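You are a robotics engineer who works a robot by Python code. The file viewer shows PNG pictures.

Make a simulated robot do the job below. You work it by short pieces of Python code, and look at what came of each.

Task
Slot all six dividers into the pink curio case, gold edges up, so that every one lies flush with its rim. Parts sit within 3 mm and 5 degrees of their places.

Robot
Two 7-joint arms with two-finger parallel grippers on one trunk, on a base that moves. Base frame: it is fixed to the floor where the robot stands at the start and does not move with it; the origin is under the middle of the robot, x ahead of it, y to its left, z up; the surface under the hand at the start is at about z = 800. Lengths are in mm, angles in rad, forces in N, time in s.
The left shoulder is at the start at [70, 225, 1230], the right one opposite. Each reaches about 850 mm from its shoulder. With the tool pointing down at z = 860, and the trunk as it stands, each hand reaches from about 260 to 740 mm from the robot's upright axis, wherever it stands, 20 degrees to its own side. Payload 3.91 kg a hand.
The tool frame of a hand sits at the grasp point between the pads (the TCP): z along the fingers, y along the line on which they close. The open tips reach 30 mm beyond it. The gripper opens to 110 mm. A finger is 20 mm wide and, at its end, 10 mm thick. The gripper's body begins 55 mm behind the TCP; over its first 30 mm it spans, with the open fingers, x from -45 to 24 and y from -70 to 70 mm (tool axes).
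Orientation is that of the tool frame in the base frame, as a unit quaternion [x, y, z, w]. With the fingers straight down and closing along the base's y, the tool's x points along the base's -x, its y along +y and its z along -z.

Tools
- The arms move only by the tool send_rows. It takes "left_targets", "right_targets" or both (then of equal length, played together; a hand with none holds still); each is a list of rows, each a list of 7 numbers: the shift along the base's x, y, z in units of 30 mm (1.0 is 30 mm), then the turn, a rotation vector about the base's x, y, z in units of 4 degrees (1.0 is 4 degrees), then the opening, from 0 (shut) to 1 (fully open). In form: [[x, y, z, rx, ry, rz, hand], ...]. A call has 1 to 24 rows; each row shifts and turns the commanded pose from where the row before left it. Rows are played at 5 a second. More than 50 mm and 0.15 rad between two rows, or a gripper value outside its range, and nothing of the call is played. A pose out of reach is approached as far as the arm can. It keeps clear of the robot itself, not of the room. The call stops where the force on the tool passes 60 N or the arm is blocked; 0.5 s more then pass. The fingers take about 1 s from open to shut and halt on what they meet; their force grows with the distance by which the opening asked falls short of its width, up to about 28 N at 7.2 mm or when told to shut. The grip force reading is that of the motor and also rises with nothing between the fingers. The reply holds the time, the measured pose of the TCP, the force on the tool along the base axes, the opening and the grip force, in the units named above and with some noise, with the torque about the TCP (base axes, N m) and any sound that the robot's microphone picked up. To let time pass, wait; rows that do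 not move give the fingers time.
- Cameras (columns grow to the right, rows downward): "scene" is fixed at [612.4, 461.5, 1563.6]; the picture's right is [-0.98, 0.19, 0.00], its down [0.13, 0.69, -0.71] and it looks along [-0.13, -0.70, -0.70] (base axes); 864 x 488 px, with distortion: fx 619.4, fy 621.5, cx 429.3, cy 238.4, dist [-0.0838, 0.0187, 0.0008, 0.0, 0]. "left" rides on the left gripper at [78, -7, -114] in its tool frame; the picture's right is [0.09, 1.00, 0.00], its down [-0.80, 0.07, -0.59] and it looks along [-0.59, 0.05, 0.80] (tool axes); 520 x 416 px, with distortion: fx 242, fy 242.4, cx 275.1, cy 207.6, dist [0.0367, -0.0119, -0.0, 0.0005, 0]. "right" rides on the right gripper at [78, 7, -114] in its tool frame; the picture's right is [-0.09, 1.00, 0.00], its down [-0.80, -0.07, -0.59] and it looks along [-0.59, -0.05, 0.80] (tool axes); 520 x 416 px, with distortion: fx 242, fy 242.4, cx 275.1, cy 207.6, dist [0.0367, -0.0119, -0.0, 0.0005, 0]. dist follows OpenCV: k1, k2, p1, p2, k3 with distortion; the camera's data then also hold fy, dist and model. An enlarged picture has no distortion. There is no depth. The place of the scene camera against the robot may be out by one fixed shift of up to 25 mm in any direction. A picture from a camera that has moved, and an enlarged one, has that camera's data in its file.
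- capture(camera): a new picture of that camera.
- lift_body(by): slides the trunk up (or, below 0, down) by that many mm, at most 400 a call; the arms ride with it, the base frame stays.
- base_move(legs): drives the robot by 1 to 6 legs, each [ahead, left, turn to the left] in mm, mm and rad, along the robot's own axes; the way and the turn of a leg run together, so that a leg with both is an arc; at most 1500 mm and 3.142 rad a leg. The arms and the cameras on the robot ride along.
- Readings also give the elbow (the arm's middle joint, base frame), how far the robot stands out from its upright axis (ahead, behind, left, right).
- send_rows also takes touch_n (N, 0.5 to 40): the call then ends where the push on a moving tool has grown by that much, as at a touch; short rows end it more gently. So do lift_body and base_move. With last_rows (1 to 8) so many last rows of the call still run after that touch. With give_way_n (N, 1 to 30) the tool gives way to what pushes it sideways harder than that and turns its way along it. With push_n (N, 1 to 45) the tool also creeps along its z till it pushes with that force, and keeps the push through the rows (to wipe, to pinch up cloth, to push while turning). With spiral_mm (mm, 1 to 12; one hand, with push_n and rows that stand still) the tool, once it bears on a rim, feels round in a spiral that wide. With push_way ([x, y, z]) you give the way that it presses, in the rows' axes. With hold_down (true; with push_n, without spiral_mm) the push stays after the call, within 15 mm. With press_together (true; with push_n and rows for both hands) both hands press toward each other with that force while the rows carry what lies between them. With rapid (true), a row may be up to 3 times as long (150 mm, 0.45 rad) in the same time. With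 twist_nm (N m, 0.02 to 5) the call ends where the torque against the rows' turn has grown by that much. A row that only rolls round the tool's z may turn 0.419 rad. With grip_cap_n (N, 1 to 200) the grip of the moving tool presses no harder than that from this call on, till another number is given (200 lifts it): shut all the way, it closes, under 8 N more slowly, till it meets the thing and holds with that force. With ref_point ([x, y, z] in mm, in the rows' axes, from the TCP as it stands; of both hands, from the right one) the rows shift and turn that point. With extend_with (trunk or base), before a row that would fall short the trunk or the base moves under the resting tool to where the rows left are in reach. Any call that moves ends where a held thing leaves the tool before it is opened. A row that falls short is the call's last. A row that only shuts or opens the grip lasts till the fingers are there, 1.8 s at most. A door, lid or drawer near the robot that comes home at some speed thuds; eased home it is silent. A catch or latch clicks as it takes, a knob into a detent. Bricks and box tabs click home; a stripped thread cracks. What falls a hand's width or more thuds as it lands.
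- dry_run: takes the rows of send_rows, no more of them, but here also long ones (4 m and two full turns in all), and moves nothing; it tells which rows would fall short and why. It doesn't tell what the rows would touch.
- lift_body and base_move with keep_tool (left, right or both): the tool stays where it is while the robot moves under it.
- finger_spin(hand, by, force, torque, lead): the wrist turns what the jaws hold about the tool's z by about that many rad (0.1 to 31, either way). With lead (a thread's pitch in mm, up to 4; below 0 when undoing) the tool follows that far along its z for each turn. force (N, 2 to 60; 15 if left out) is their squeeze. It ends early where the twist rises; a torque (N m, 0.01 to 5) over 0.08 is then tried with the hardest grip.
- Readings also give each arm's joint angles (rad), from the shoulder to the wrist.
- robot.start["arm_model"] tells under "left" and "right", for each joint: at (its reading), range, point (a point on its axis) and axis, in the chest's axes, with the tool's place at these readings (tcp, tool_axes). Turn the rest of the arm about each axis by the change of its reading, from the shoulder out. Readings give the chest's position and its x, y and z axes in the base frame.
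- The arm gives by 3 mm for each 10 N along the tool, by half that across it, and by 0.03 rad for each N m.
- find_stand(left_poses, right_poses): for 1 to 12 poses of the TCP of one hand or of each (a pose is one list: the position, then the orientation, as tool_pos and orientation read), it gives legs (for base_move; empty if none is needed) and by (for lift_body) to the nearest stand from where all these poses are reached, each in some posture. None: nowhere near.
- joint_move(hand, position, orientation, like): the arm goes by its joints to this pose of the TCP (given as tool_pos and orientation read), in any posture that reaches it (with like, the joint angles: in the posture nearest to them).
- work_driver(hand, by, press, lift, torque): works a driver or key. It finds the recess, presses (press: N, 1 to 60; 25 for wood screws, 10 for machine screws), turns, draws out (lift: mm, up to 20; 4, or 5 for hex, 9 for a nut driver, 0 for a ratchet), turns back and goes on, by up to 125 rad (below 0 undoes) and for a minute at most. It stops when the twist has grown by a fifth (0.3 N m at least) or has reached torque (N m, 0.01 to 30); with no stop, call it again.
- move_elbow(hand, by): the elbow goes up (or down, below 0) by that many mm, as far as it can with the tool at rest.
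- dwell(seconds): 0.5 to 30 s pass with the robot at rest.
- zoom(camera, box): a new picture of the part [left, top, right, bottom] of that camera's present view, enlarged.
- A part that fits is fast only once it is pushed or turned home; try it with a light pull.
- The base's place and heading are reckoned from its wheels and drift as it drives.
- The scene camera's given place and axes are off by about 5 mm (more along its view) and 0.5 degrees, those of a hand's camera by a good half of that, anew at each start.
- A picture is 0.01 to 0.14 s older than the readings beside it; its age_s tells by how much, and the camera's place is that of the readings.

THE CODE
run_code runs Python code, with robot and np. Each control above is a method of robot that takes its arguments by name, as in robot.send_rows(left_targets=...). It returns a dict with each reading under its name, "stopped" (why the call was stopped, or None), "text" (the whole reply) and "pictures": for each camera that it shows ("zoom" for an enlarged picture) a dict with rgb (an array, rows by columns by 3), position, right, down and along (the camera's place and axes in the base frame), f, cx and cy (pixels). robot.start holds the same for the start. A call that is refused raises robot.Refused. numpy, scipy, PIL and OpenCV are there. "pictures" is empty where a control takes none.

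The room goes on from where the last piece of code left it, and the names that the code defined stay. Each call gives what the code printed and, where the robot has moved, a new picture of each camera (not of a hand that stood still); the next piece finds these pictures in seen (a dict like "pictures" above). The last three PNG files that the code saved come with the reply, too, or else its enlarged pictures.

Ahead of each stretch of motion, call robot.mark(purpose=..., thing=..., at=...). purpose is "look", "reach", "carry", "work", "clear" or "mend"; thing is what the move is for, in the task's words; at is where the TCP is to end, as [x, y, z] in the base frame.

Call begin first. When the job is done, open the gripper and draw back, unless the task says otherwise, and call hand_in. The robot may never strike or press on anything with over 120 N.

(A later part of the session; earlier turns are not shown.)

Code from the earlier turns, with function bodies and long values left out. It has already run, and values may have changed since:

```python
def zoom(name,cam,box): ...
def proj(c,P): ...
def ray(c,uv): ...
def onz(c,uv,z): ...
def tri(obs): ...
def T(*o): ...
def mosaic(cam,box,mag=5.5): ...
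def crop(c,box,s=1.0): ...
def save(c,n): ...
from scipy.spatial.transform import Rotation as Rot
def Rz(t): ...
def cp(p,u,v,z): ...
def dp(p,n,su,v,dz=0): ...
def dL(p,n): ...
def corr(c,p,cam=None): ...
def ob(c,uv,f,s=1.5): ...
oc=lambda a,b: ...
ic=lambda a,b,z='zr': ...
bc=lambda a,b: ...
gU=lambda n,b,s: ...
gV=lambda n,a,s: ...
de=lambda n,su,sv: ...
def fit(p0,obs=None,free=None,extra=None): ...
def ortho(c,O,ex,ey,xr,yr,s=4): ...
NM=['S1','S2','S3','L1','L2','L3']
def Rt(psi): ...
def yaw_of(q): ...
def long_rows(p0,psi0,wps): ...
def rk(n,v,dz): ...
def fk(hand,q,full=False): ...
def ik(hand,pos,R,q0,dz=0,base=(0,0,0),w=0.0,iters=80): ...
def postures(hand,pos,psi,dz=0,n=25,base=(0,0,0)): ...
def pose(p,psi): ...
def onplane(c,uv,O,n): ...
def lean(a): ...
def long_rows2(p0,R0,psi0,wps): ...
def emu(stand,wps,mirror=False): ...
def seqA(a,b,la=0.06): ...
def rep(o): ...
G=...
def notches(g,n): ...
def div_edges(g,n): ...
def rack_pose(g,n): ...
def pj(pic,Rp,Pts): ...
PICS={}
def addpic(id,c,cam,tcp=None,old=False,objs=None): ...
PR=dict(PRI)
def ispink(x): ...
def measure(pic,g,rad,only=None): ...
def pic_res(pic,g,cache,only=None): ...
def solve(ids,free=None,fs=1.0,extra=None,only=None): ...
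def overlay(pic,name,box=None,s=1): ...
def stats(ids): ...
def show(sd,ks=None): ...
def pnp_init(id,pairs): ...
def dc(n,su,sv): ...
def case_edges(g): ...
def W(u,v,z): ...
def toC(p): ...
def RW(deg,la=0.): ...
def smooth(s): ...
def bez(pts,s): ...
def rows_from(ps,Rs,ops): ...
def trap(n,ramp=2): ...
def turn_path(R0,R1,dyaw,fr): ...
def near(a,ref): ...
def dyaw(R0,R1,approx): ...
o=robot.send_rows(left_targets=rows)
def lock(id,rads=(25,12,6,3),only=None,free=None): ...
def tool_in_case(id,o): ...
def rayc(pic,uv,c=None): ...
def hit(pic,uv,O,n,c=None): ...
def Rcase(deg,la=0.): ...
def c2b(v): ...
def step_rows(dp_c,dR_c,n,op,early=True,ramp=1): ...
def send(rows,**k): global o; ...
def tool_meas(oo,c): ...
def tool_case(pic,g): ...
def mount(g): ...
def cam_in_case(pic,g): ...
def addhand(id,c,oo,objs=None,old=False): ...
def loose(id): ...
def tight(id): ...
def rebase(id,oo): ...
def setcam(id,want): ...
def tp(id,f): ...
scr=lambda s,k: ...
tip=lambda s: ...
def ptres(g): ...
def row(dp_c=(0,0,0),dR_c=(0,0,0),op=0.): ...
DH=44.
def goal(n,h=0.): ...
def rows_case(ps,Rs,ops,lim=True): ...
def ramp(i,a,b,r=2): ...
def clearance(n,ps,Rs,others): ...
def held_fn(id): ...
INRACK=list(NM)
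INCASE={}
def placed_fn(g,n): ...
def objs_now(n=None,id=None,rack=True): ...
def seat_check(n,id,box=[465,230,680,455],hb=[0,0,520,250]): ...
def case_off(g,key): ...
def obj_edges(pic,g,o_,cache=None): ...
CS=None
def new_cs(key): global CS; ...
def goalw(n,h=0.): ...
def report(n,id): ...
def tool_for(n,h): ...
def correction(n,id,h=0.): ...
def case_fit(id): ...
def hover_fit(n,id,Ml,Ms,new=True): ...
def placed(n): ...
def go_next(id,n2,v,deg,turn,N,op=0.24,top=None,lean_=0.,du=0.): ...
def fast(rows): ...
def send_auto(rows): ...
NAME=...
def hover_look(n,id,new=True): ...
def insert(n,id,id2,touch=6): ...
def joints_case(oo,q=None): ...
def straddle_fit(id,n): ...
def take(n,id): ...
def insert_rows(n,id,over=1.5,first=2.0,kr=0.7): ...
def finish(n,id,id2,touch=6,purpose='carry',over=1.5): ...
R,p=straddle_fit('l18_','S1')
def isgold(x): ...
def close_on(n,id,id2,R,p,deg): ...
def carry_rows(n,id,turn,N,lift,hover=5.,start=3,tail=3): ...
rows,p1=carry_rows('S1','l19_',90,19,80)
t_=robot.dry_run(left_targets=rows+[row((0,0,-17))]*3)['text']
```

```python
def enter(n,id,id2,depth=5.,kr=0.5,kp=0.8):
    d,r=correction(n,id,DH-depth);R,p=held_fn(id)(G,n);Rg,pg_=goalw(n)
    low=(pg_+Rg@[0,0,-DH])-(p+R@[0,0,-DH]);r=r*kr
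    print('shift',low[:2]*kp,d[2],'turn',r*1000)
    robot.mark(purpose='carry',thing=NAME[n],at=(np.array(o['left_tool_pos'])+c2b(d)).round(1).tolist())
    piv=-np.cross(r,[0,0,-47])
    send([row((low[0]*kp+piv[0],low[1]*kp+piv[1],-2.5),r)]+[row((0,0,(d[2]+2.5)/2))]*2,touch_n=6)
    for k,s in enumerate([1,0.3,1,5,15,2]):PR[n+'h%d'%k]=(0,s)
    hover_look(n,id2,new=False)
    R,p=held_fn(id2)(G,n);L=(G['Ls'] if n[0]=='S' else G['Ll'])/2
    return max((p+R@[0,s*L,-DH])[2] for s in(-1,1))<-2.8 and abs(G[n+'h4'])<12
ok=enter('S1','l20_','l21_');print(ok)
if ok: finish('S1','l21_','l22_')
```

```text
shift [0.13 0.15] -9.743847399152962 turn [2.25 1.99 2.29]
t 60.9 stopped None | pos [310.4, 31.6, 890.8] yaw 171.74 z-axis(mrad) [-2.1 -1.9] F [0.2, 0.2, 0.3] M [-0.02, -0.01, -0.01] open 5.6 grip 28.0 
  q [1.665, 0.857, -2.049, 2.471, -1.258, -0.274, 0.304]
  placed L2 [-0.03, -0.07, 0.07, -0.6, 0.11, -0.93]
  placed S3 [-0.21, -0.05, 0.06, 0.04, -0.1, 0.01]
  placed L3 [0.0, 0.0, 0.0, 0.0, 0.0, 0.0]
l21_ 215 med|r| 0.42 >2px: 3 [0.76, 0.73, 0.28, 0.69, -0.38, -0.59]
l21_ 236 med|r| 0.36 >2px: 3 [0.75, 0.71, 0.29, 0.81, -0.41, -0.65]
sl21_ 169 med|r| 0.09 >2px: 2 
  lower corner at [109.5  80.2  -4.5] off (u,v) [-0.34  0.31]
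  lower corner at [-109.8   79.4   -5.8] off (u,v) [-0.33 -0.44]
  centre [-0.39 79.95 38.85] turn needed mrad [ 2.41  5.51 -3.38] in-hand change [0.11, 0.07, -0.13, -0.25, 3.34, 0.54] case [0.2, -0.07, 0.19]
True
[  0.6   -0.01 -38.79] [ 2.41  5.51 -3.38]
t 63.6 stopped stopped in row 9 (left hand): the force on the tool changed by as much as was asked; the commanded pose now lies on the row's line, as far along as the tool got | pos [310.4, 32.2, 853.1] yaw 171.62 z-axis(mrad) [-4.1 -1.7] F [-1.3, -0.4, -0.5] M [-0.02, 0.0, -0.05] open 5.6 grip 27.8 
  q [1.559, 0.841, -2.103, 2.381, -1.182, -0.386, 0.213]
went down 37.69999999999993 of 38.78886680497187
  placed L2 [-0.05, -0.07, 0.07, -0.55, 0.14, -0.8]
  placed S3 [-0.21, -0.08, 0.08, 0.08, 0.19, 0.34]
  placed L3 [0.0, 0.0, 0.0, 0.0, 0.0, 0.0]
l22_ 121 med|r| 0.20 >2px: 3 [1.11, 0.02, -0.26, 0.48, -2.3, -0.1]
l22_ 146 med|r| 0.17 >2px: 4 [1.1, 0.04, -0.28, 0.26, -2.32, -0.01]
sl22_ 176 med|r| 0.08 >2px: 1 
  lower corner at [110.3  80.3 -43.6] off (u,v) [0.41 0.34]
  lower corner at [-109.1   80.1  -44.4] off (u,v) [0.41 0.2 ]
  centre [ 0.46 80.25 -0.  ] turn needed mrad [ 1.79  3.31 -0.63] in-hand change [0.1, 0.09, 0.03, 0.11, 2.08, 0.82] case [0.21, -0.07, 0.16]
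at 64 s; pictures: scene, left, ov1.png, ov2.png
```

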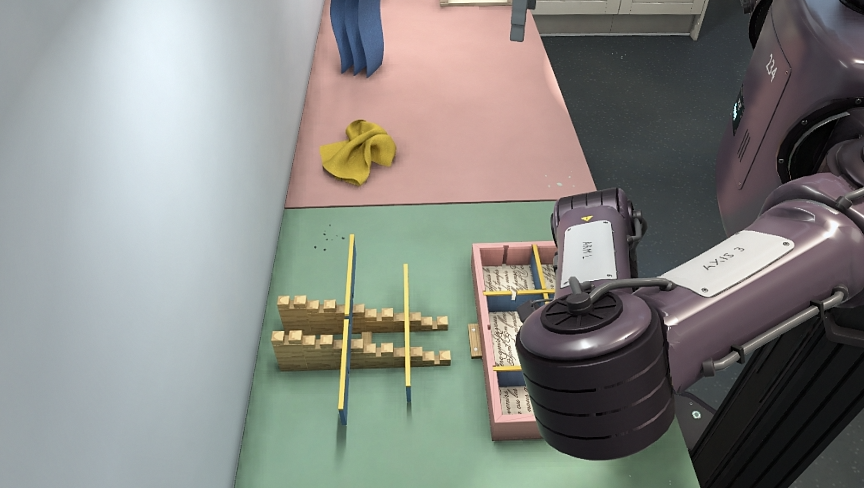

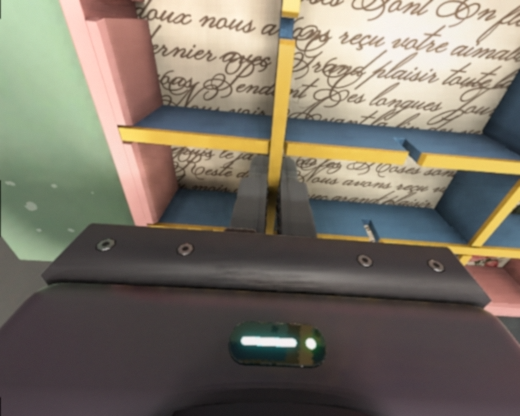

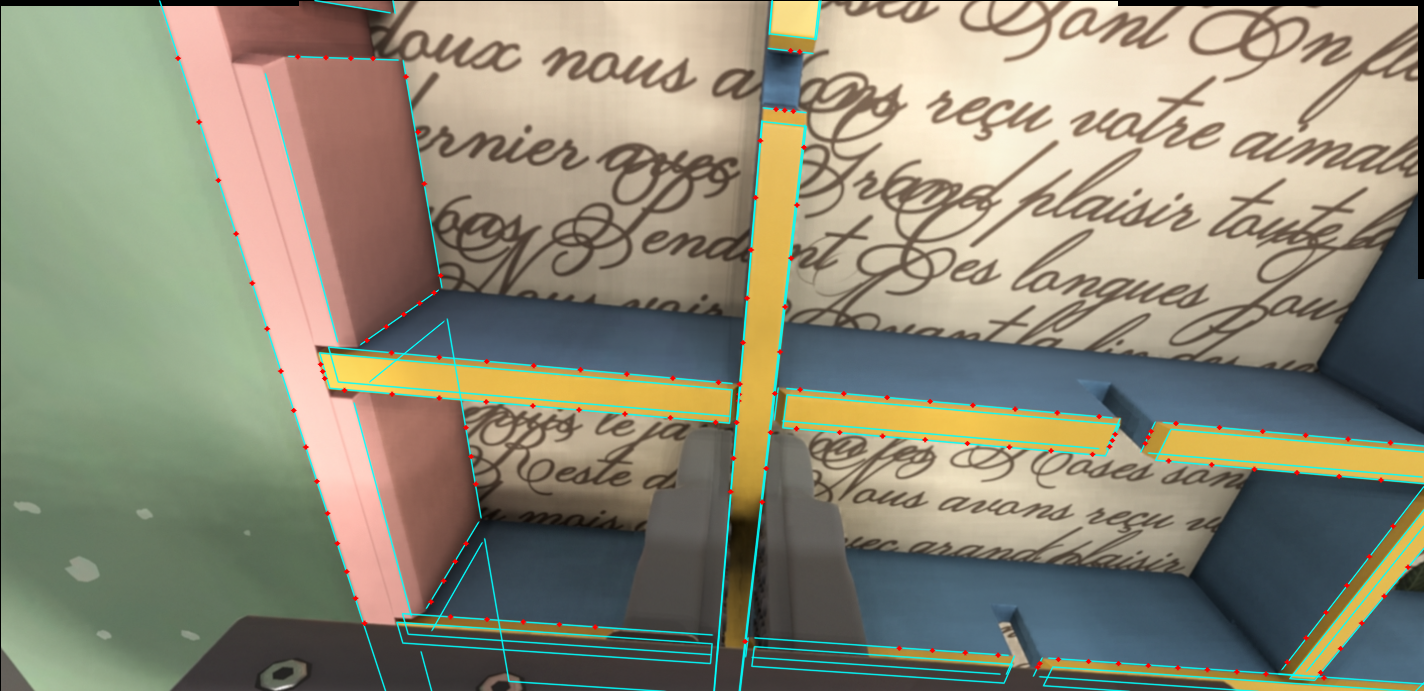

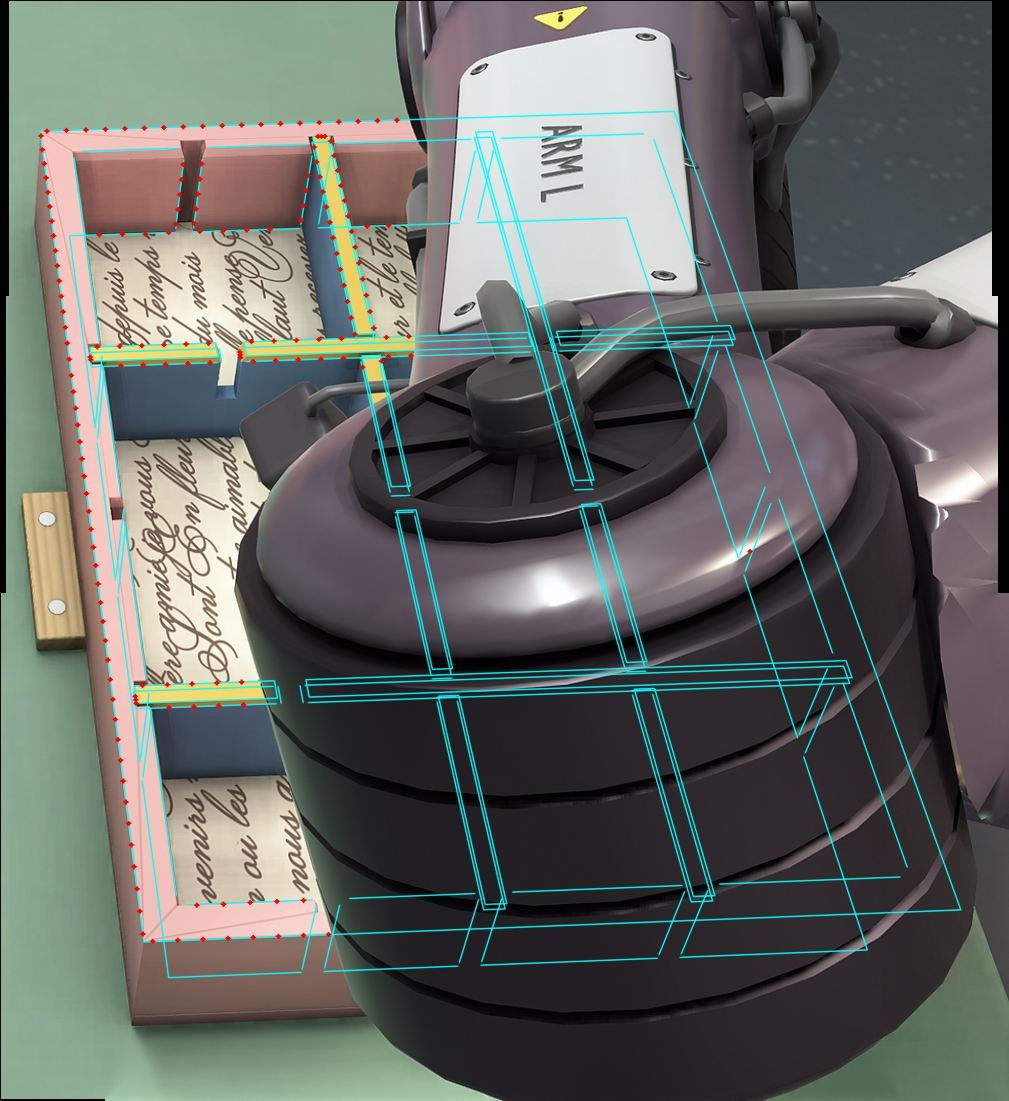

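```python
rows,p1=go_next('l22_','L1',-8,-90,90,19)
robot.mark(purpose='clear',thing=NAME['S1'],at=o['left_tool_pos'])
send([row(op=0.24)]);placed('S1')
robot.mark(purpose='reach',thing=NAME['L1'],at=W(*p1).round(1).tolist())
send_auto(rows);R,p=straddle_fit('l23_','L1')
```

```text
[[-10.8 -10.8 -10.8  -1.   18.5  47.7  77.  106.2 135.5 164.7 194.  223.2 252.5 281.7 301.2 311.  311.  311.  311.  311. ]
 [ 80.2  80.2  80.2  77.5  72.2  64.1  56.1  48.1  40.1  32.1  24.1  16.    8.    0.   -5.3  -8.   -8.   -8.   -8.   -8. ]
 [-26.7 -14.5   9.8  24.7  30.1  35.5  40.9  46.2  51.6  54.3  54.3  54.3  54.3  54.3  54.3  48.8  37.8  26.8  15.8  10.3]
 [  0.    0.    0.    0.    0.1   0.2   0.2   0.3   0.4   0.5   0.6   0.7   0.8   0.8   0.9   1.    1.    1.    1.    1. ]]
[0.92 0.41 0.81 0.01 0.   1.87 0.24] every row is in reach
t 64.3 stopped None | pos [311.5, 31.2, 851.5] yaw 171.62 z-axis(mrad) [-6.   0.4] F [-0.5, 0.7, -0.4] M [-0.01, 0.02, -0.01] open 26.4 grip 0.1 
  q [1.559, 0.84, -2.101, 2.375, -1.18, -0.384, 0.209]
t 68.6 stopped None | pos [616.6, -104.5, 889.4] yaw -98.60 z-axis(mrad) [-6.1 -5.2] F [-0.4, -0.2, -0.2] M [-0.02, 0.0, -0.02] open 26.4 grip 0.0 
  q [1.611, 0.398, -1.965, 1.087, -1.241, 0.211, 1.033]
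l23_ 69 med|r| 0.08 >2px: 0 [0.36, 1.27, -0.79, 1.79, 1.85, -1.2]
tool [311.22  -8.44  39.59] divider u,z 310.99598124681216 36.32086537746584 rot [array([-5.13,  7.  , -2.91])] reading [311.05  -9.76  40.28]
at 69 s; pictures: scene, left, ov.png
```

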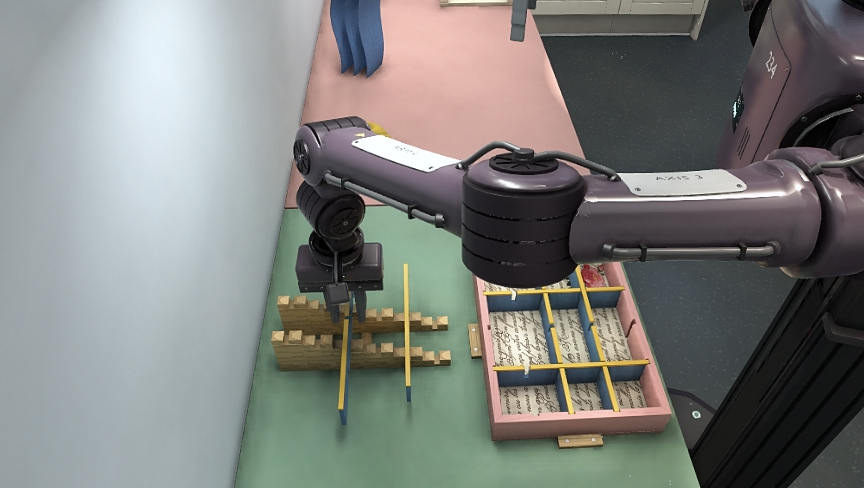

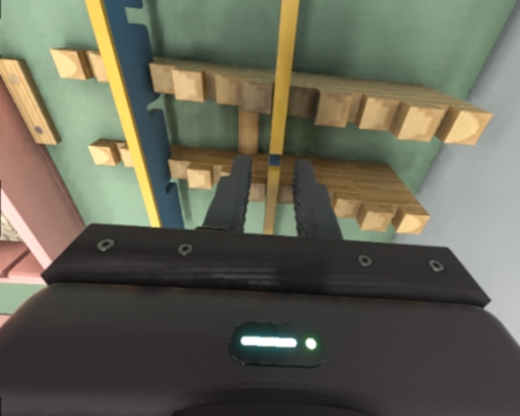

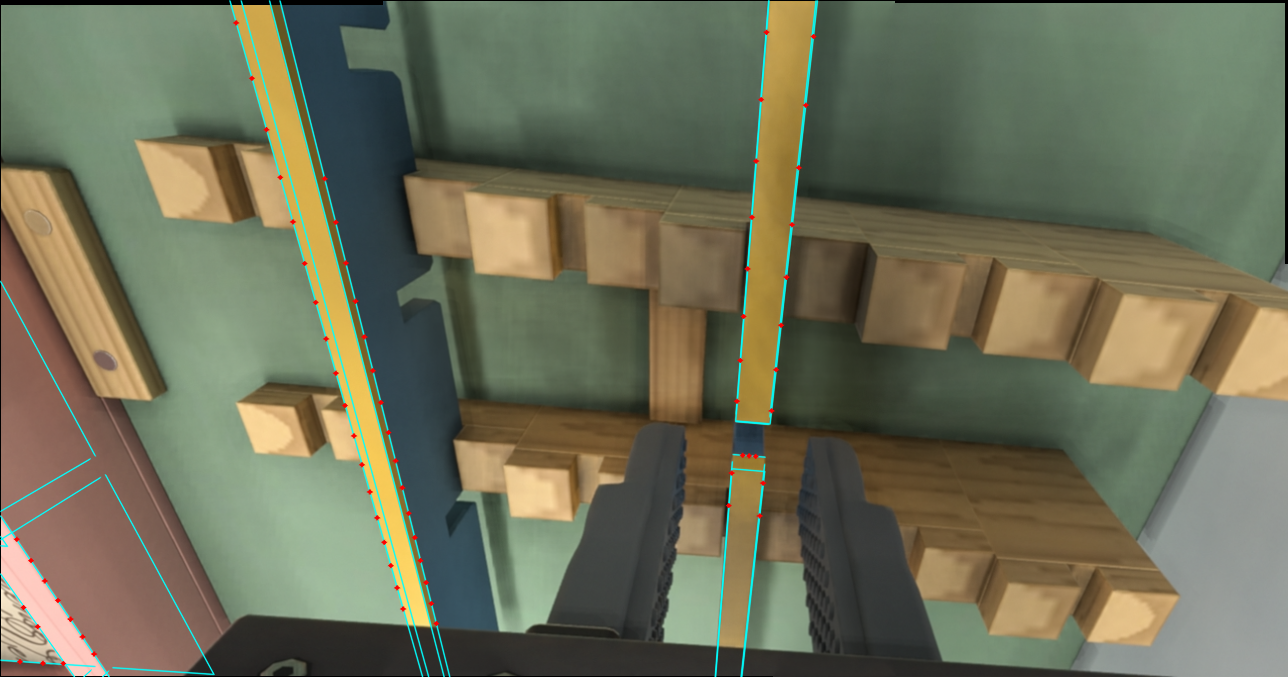

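```python
def close_only(n,id2,deg):
    robot.mark(purpose='reach',thing=NAME[n],at=o['left_tool_pos']);send([row(op=0)])
    Ml=mosaic('left',[0,0,520,245],mag=2.8);addhand(id2,Ml,o,objs_now());PICS[id2]['cs']=CS;loose(id2)
    lock(id2,rads=(12,6,3));tight(id2)
    R,p=tool_case(PICS[id2],G);print('tool',p,(Rot.from_matrix(R)*Rcase(deg).inv()).as_rotvec()*1000);take(n,id2)
close_only('L1','l24_',-90)
rows,p1=carry_rows('L1','l24_',0,15,48,start=3)
```

```text
t 69.3 stopped None | pos [617.0, -103.1, 888.7] yaw -98.60 z-axis(mrad) [-6.1 -5.2] F [0.0, -0.6, -0.2] M [0.0, 0.01, 0.0] open 5.8 grip 28.0 
  q [1.611, 0.396, -1.965, 1.084, -1.241, 0.213, 1.031]
l24_ 62 med|r| 0.29 >2px: 0 [-0.17, -0.77, -2.3, 2.17, 7.82, -0.29]
tool [311.13  -9.25  37.3 ] [-5.87 12.68 -1.91]
in hand [ 9.25 -0.14  0.93] pitch -5.856651850077041
clear [(999, 310), (999, 310), (5, 310), (15, 307), (25, 292), (27, 266), (27, 230), (72, 195), (999, 159), (36, 124), (29, 91), (22, 71), (15, 62), (8, 62), (4, 62)]
[1.17 0.18 0.32 0.   0.02 0.   0.  ] False every row is in reach
at 69 s; pictures: scene, left, 485_zoom.png, 486_zoom.png, 487_zoom.png
```

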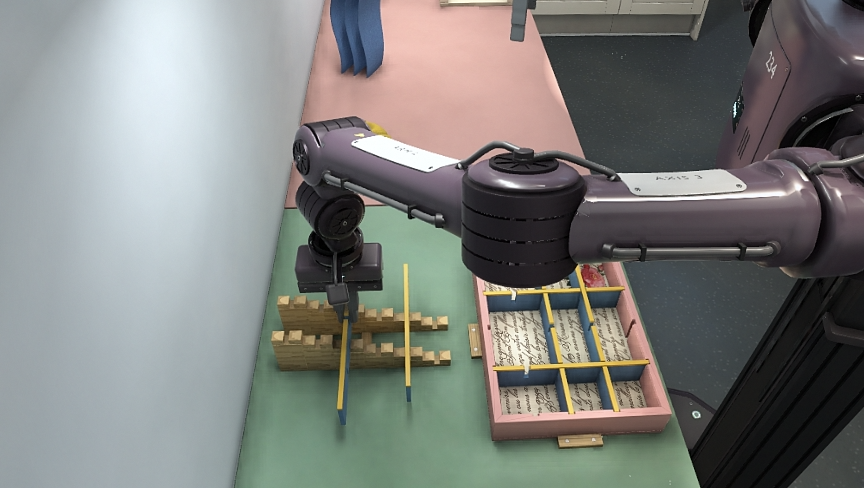

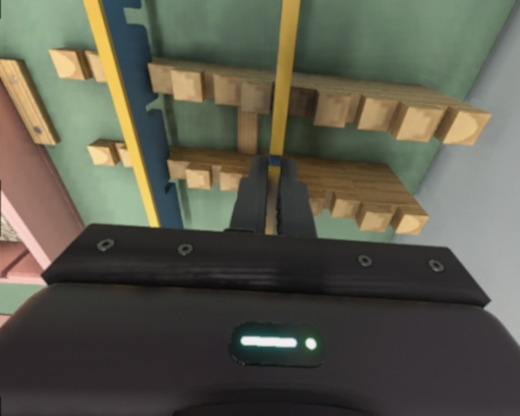

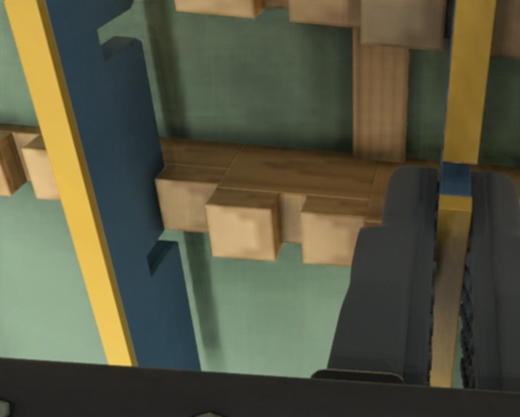

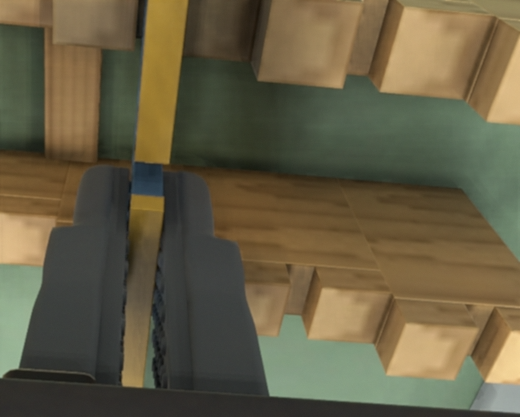

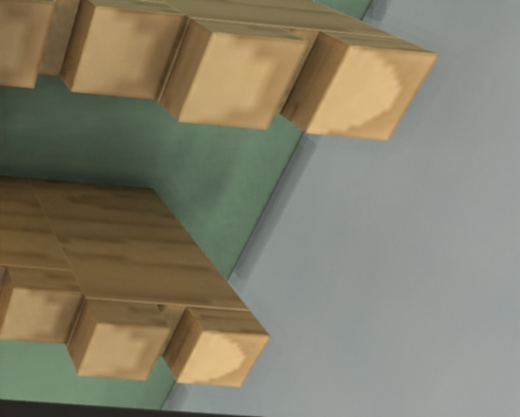

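```python
take('L1','l23_')
rows,p1=carry_rows('L1','l23_',0,15,54,start=3)
robot.mark(purpose='carry',thing=NAME['L1'],at=W(*p1).round(1).tolist())
send_auto(rows);print(toC(o['left_tool_pos']),p1);hover_look('L1','l25_')
```

```text
in hand [ 8.45 -0.23  3.22] pitch -5.119608095420622
clear [(999, 311), (999, 311), (7, 311), (18, 308), (29, 293), (33, 266), (33, 231), (78, 195), (999, 160), (42, 124), (33, 91), (25, 71), (17, 62), (9, 62), (4, 62)]
[1.17 0.18 0.36 0.   0.01 0.01 0.  ] False every row is in reach
t 72.6 stopped None | pos [370.8, -66.1, 901.9] yaw -98.51 z-axis(mrad) [-0.4 -5.6] F [0.5, -0.4, -0.6] M [0.03, -0.02, -0.01] open 5.8 grip 28.0 
  q [1.745, 0.581, -2.0, 2.131, -1.208, -0.054, 1.824]
[62.27 -8.26 52.78] [62.34 -8.49 52.27]
  placed L2 [0.06, -0.12, 0.07, -0.18, 0.12, -0.4]
  placed S3 [-0.17, -0.0, 0.02, 0.0, -0.08, 0.01]
  placed L3 [-0.12, -0.12, 0.15, -0.81, 0.08, -1.13]
  placed S1 [0.05, -0.09, -0.19, 0.07, -0.77, 1.49]
l25_ 242 med|r| 0.19 >2px: 1 [0.38, 0.73, -0.44, 0.47, -1.69, -0.85]
l25_ 256 med|r| 0.18 >2px: 1 [0.4, 0.73, -0.44, 0.59, -1.63, -0.82]
sl25_ 329 med|r| 0.07 >2px: 2 
  lower corner at [  61.8 -154.2    4.6] off (u,v) [-0.34  0.52]
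  lower corner at [ 62.7 155.2   5.5] off (u,v) [0.47 0.52]
  centre [62.12  0.34 49.06] turn needed mrad [-3.18  3.    2.62] in-hand change [-0.39, 0.04, 0.07, -0.05, 1.46, 1.45] case [0.21, -0.03, -0.12]
at 73 s; pictures: scene, left, ov1.png, ov2.png
```

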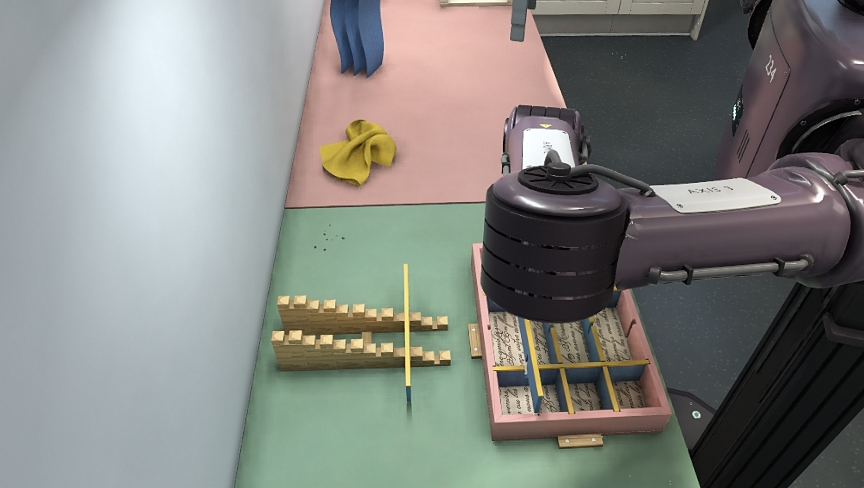

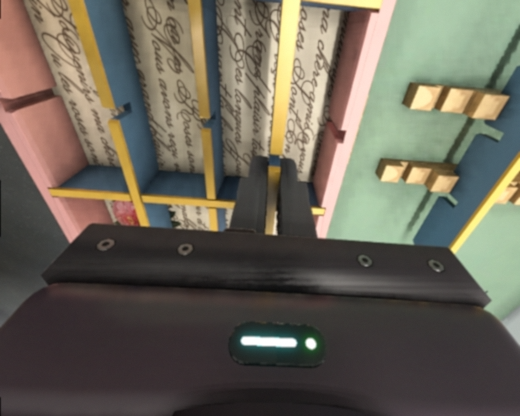

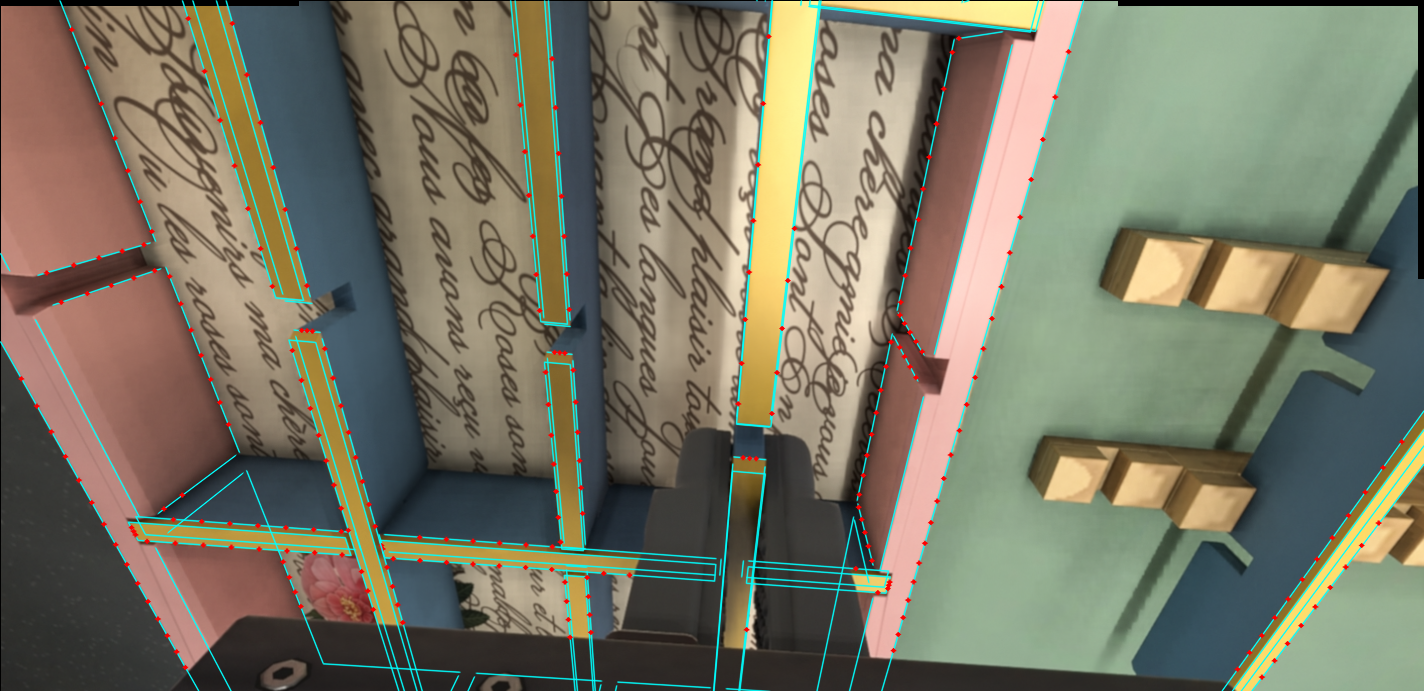

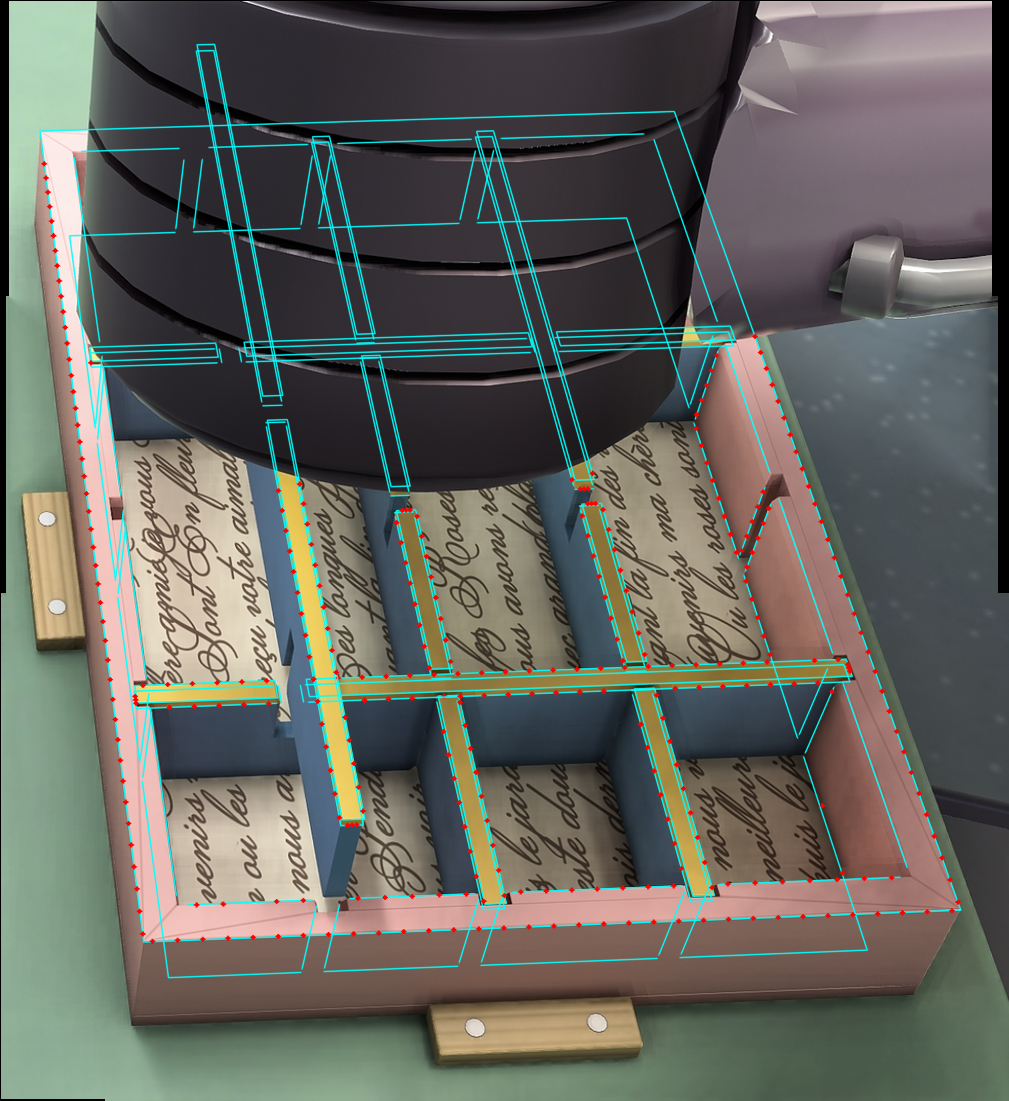

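```python
ok=enter('L1','l25_','l26_',kr=0.2);print(ok)
if ok: finish('L1','l26_','l27_')
```

```text
shift [-0.05 -0.41] -10.032278019621799 turn [-0.64  0.6   0.52]
t 73.6 stopped None | pos [370.2, -66.1, 891.8] yaw -98.44 z-axis(mrad) [ 1.1 -4.3] F [-0.4, 0.5, -0.6] M [-0.02, -0.01, 0.05] open 5.8 grip 27.8 
  q [1.723, 0.574, -2.011, 2.117, -1.194, -0.079, 1.817]
  placed L2 [0.06, -0.23, 0.05, 1.13, 0.14, -0.77]
  placed S3 [0.0, -0.08, 0.07, -0.0, 0.22, 0.27]
  placed L3 [-0.12, -0.14, 0.14, -0.46, 0.06, -1.35]
  placed S1 [0.05, -0.1, -0.19, 0.07, -0.78, 1.45]
l26_ 220 med|r| 0.18 >2px: 2 [0.51, 0.4, -0.03, 0.61, -1.33, -0.55]
l26_ 239 med|r| 0.18 >2px: 1 [0.51, 0.39, -0.03, 0.66, -1.33, -0.6]
sl26_ 333 med|r| 0.07 >2px: 1 
  lower corner at [  61.9 -154.8   -5.4] off (u,v) [-0.32 -0.09]
  lower corner at [ 62.1 154.6  -4.5] off (u,v) [-0.06 -0.09]
  centre [61.84 -0.24 39.03] turn needed mrad [-2.83  3.6   0.84] in-hand change [-0.49, 0.04, 0.28, -0.13, 0.98, 1.09] case [0.21, -0.02, -0.07]
True
[  0.36   0.23 -39.01] [-2.83  3.6   0.84]
t 75.7 stopped None | pos [370.2, -66.8, 853.8] yaw -98.44 z-axis(mrad) [ 1.1 -4.3] F [0.8, -1.0, 2.5] M [0.27, -0.04, 0.07] open 5.8 grip 27.7 
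  q [1.635, 0.548, -2.056, 2.046, -1.133, -0.159, 1.766]
went down 38.0 of 39.006456108298146
  placed L2 [0.18, -1.08, 0.54, 2.81, 0.1, -1.36]
  placed S3 [0.0, -0.0, 0.0, -0.0, 0.0, 0.0]
  placed L3 [-0.13, -0.1, 0.14, -0.8, 0.08, -1.31]
  placed S1 [-0.25, -0.16, -0.08, 0.06, -1.79, 0.07]
l27_ 115 med|r| 0.19 >2px: 2 [0.98, 0.38, -0.53, 0.91, -0.87, -0.63]
l27_ 135 med|r| 0.20 >2px: 2 [0.98, 0.34, -0.54, 1.33, -0.79, -0.89]
sl27_ 320 med|r| 0.06 >2px: 4 
  lower corner at [  62.2 -155.4  -47.2] off (u,v) [ 0.16 -0.22]
  lower corner at [ 63.  154.  -42.3] off (u,v) [ 0.65 -0.26]
  centre [62.47 -1.4  -0.78] turn needed mrad [-15.9    3.18   1.6 ] in-hand change [-0.95, -0.01, 1.19, 0.39, 13.71, 1.9] case [0.23, -0.4, -0.87]
at 76 s; pictures: scene, left, ov1.png, ov2.png
```

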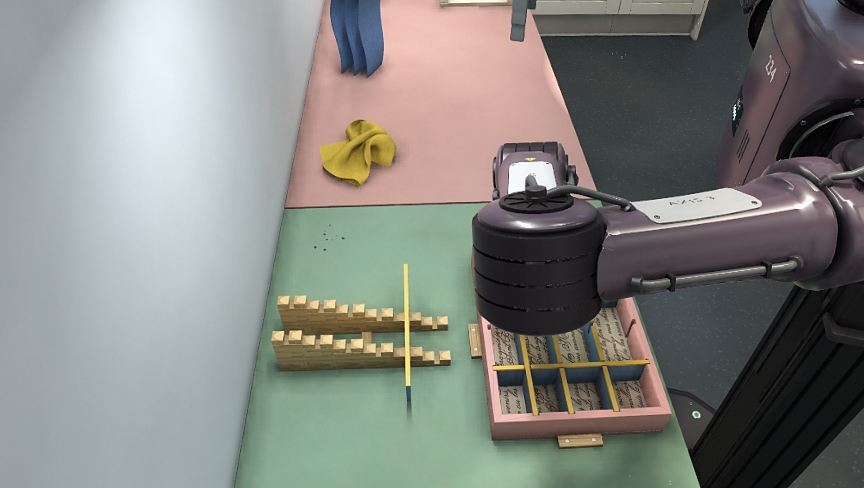

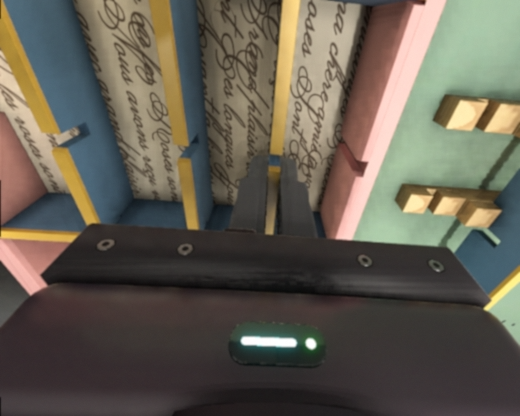

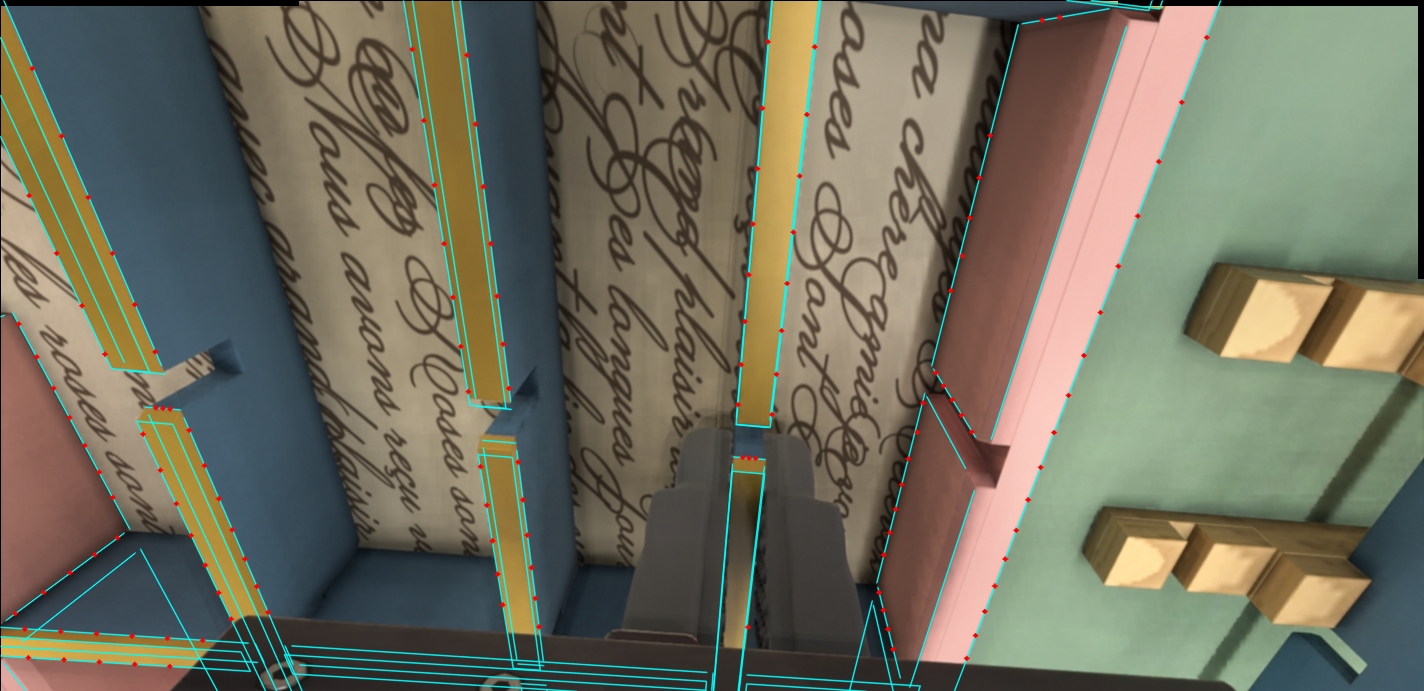

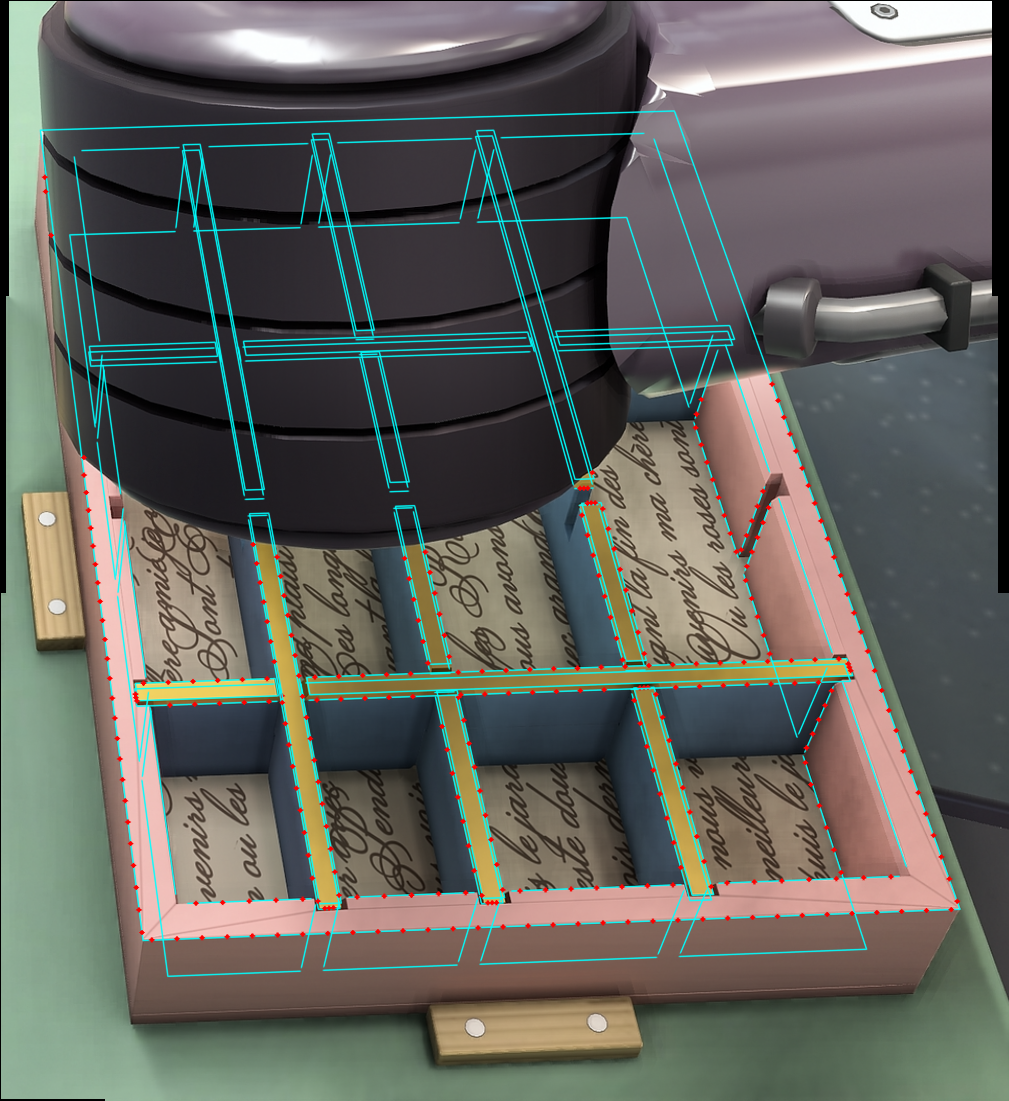

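```python
Sm=mosaic('scene',[490,350,600,425],mag=6);save(crop(Sm,[0,0,Sm['rgb'].shape[1],Sm['rgb'].shape[0]],1.6),'Sm')
def drop_ends(pic,n):
    if n not in pic['meas']: return
    ids_,pts=pic['meas'][n];E=div_edges(G,n);L=(G['Ls'] if n[0]=='S' else G['Ll'])/2
    keep=np.array([not(abs(abs(E[i][0][1])-L)<1e-6 and abs(E[i][0][1]-E[i][1][1])<1e-6) for i in ids_]);pic['meas'][n]=(ids_[keep],pts[keep])
id='l27_';n='L1'
for k in ('l27_','sl27_'):
    for m in NM: drop_ends(PICS[k],m)
for k in INCASE:
    for j in range(6): G[k+'p%d'%j]=0.
loose(id)
fr=[id+str(k) for k in range(6)]+[n+'h%d'%k for k in range(6)]+[k+'p%d'%j for k in INCASE for j in range(6)]+[CS+s for s in 'uva']
sd=solve([id,'s'+id],free=fr);stats([id,'s'+id]);report(n,id);print({k:round(sd[k],2) for k in fr[:12]})
for k in INCASE: print(k,[round(G[k+'p%d'%j],2) for j in range(6)])
```

```text
l27_ 135 med|r| 0.12 >2px: 2 [1.03, 0.37, -0.57, 0.45, -0.07, -0.71]
sl27_ 308 med|r| 0.07 >2px: 4 
  lower corner at [  62.6 -155.5  -43.5] off (u,v) [ 0.57 -0.37]
  lower corner at [ 62.8 153.9 -44. ] off (u,v) [ 0.43 -0.37]
  centre [62.56 -0.76  0.27] turn needed mrad [ 1.52  2.99 -0.45] in-hand change [-0.35, 0.05, 0.11, -0.02, -2.73, 0.03] case [0.22, -0.4, -0.91]
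{'l27_0': np.float64(0.07), 'l27_1': np.float64(0.09), 'l27_2': np.float64(0.11), 'l27_3': np.float64(1.51), 'l27_4': np.float64(0.86), 'l27_5': np.float64(0.55), 'L1h0': np.float64(0.28), 'L1h1': np.float64(0.07), 'L1h2': np.float64(0.51), 'L1h3': np.float64(4.85), 'L1h4': np.float64(6.44), 'L1h5': np.float64(1.15)}
L2 [-0.0, -0.0, -0.15, -0.53, 0.2, -0.53]
S3 [0.0, -0.08, 0.04, 0.16, 0.15, 0.26]
L3 [-0.14, -0.09, 0.12, -0.67, -0.72, -1.38]
S1 [-0.33, -0.05, 0.09, 0.08, -0.57, -0.65]
at 76 s; pictures: Sm.png
```

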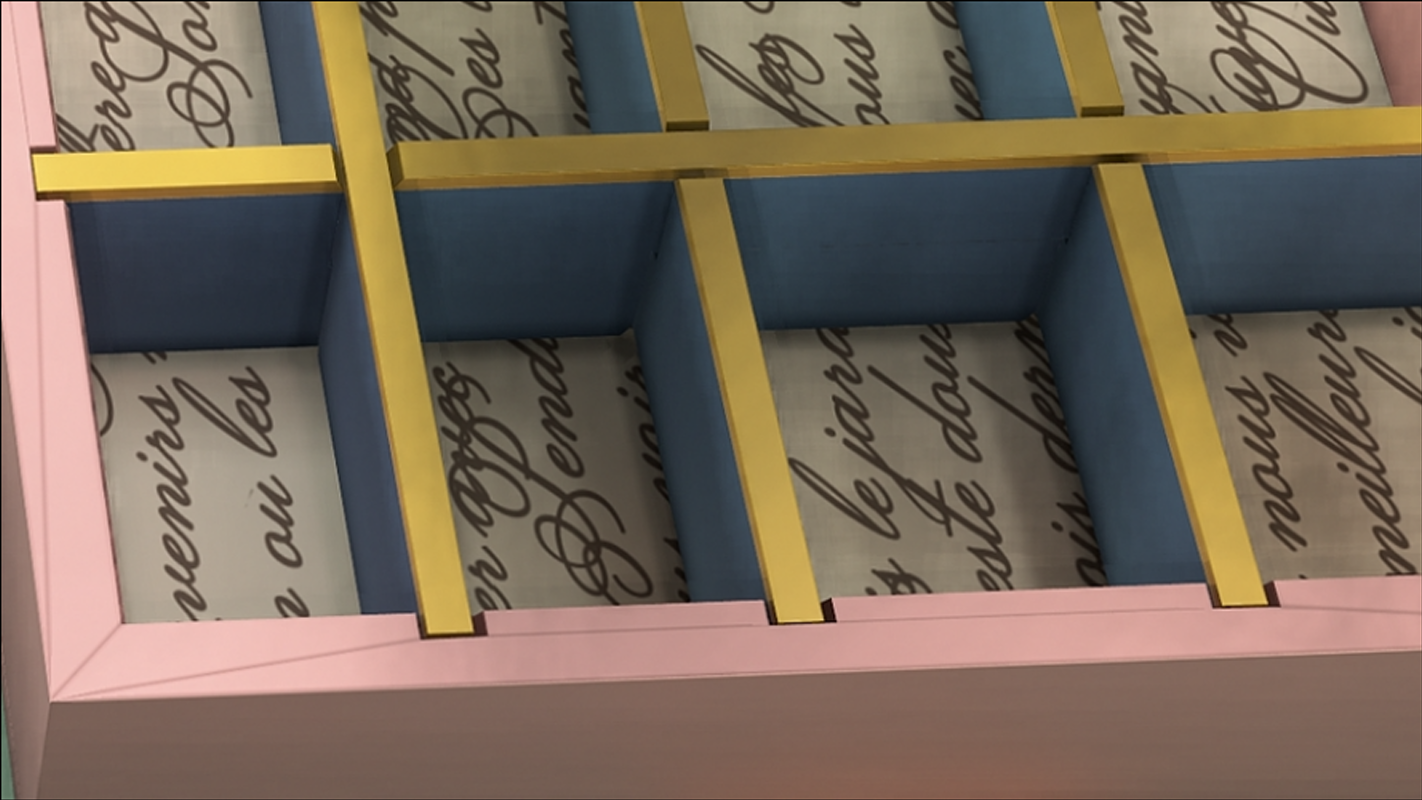

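```python
rows,p1=go_next('l27_','S2',-12,-90,0,14)
robot.mark(purpose='clear',thing=NAME['L1'],at=o['left_tool_pos'])
send([row(op=0.24)]);placed('L1')
robot.mark(purpose='reach',thing=NAME['S2'],at=W(*p1).round(1).tolist())
send_auto(rows);R,p=straddle_fit('l28_','S2')
```

```text
[[ 62.6  62.6  62.6  71.8  90.  117.4 144.8 172.2 199.6 217.9 227.  227.  227.  227.  227. ]
 [ -8.8  -8.8  -8.8  -9.   -9.4  -9.9 -10.4 -10.9 -11.5 -11.8 -12.  -12.  -12.  -12.  -12. ]
 [-26.4 -14.3   9.9  23.   25.1  27.2  29.3  30.4  30.4  30.4  24.9  13.9   2.9  -8.1 -13.6]
 [  0.    0.    0.    0.    0.1   0.3   0.4   0.6   0.7   0.9   1.    1.    1.    1.    1. ]]
[0.9  0.15 0.81 0.01 0.   0.   0.24] every row is in reach
t 76.7 stopped None | pos [370.0, -67.6, 851.6] yaw -98.51 z-axis(mrad) [ 1.1 -4.3] F [-0.5, -0.3, 0.4] M [0.01, -0.01, -0.05] open 26.7 grip 0.1 
  q [1.63, 0.546, -2.058, 2.044, -1.133, -0.161, 1.766]
t 79.8 stopped None | pos [533.7, -94.3, 863.5] yaw -98.60 z-axis(mrad) [-4.3 -1.1] F [0.1, -0.3, 0.8] M [0.01, 0.02, -0.03] open 26.7 grip 0.1 
  q [1.676, 0.492, -2.079, 1.51, -1.115, 0.12, 1.337]
l28_ 65 med|r| 0.23 >2px: 0 [-0.62, 0.48, 1.37, 0.12, -8.52, 0.07]
tool [226.3  -11.95  15.41] divider u,z 227.03533477002196 12.363967118030603 rot [array([-0.7 , -5.8 , -0.95])] reading [227.55 -11.97  14.38]
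at 80 s; pictures: scene, left, ov.png
```

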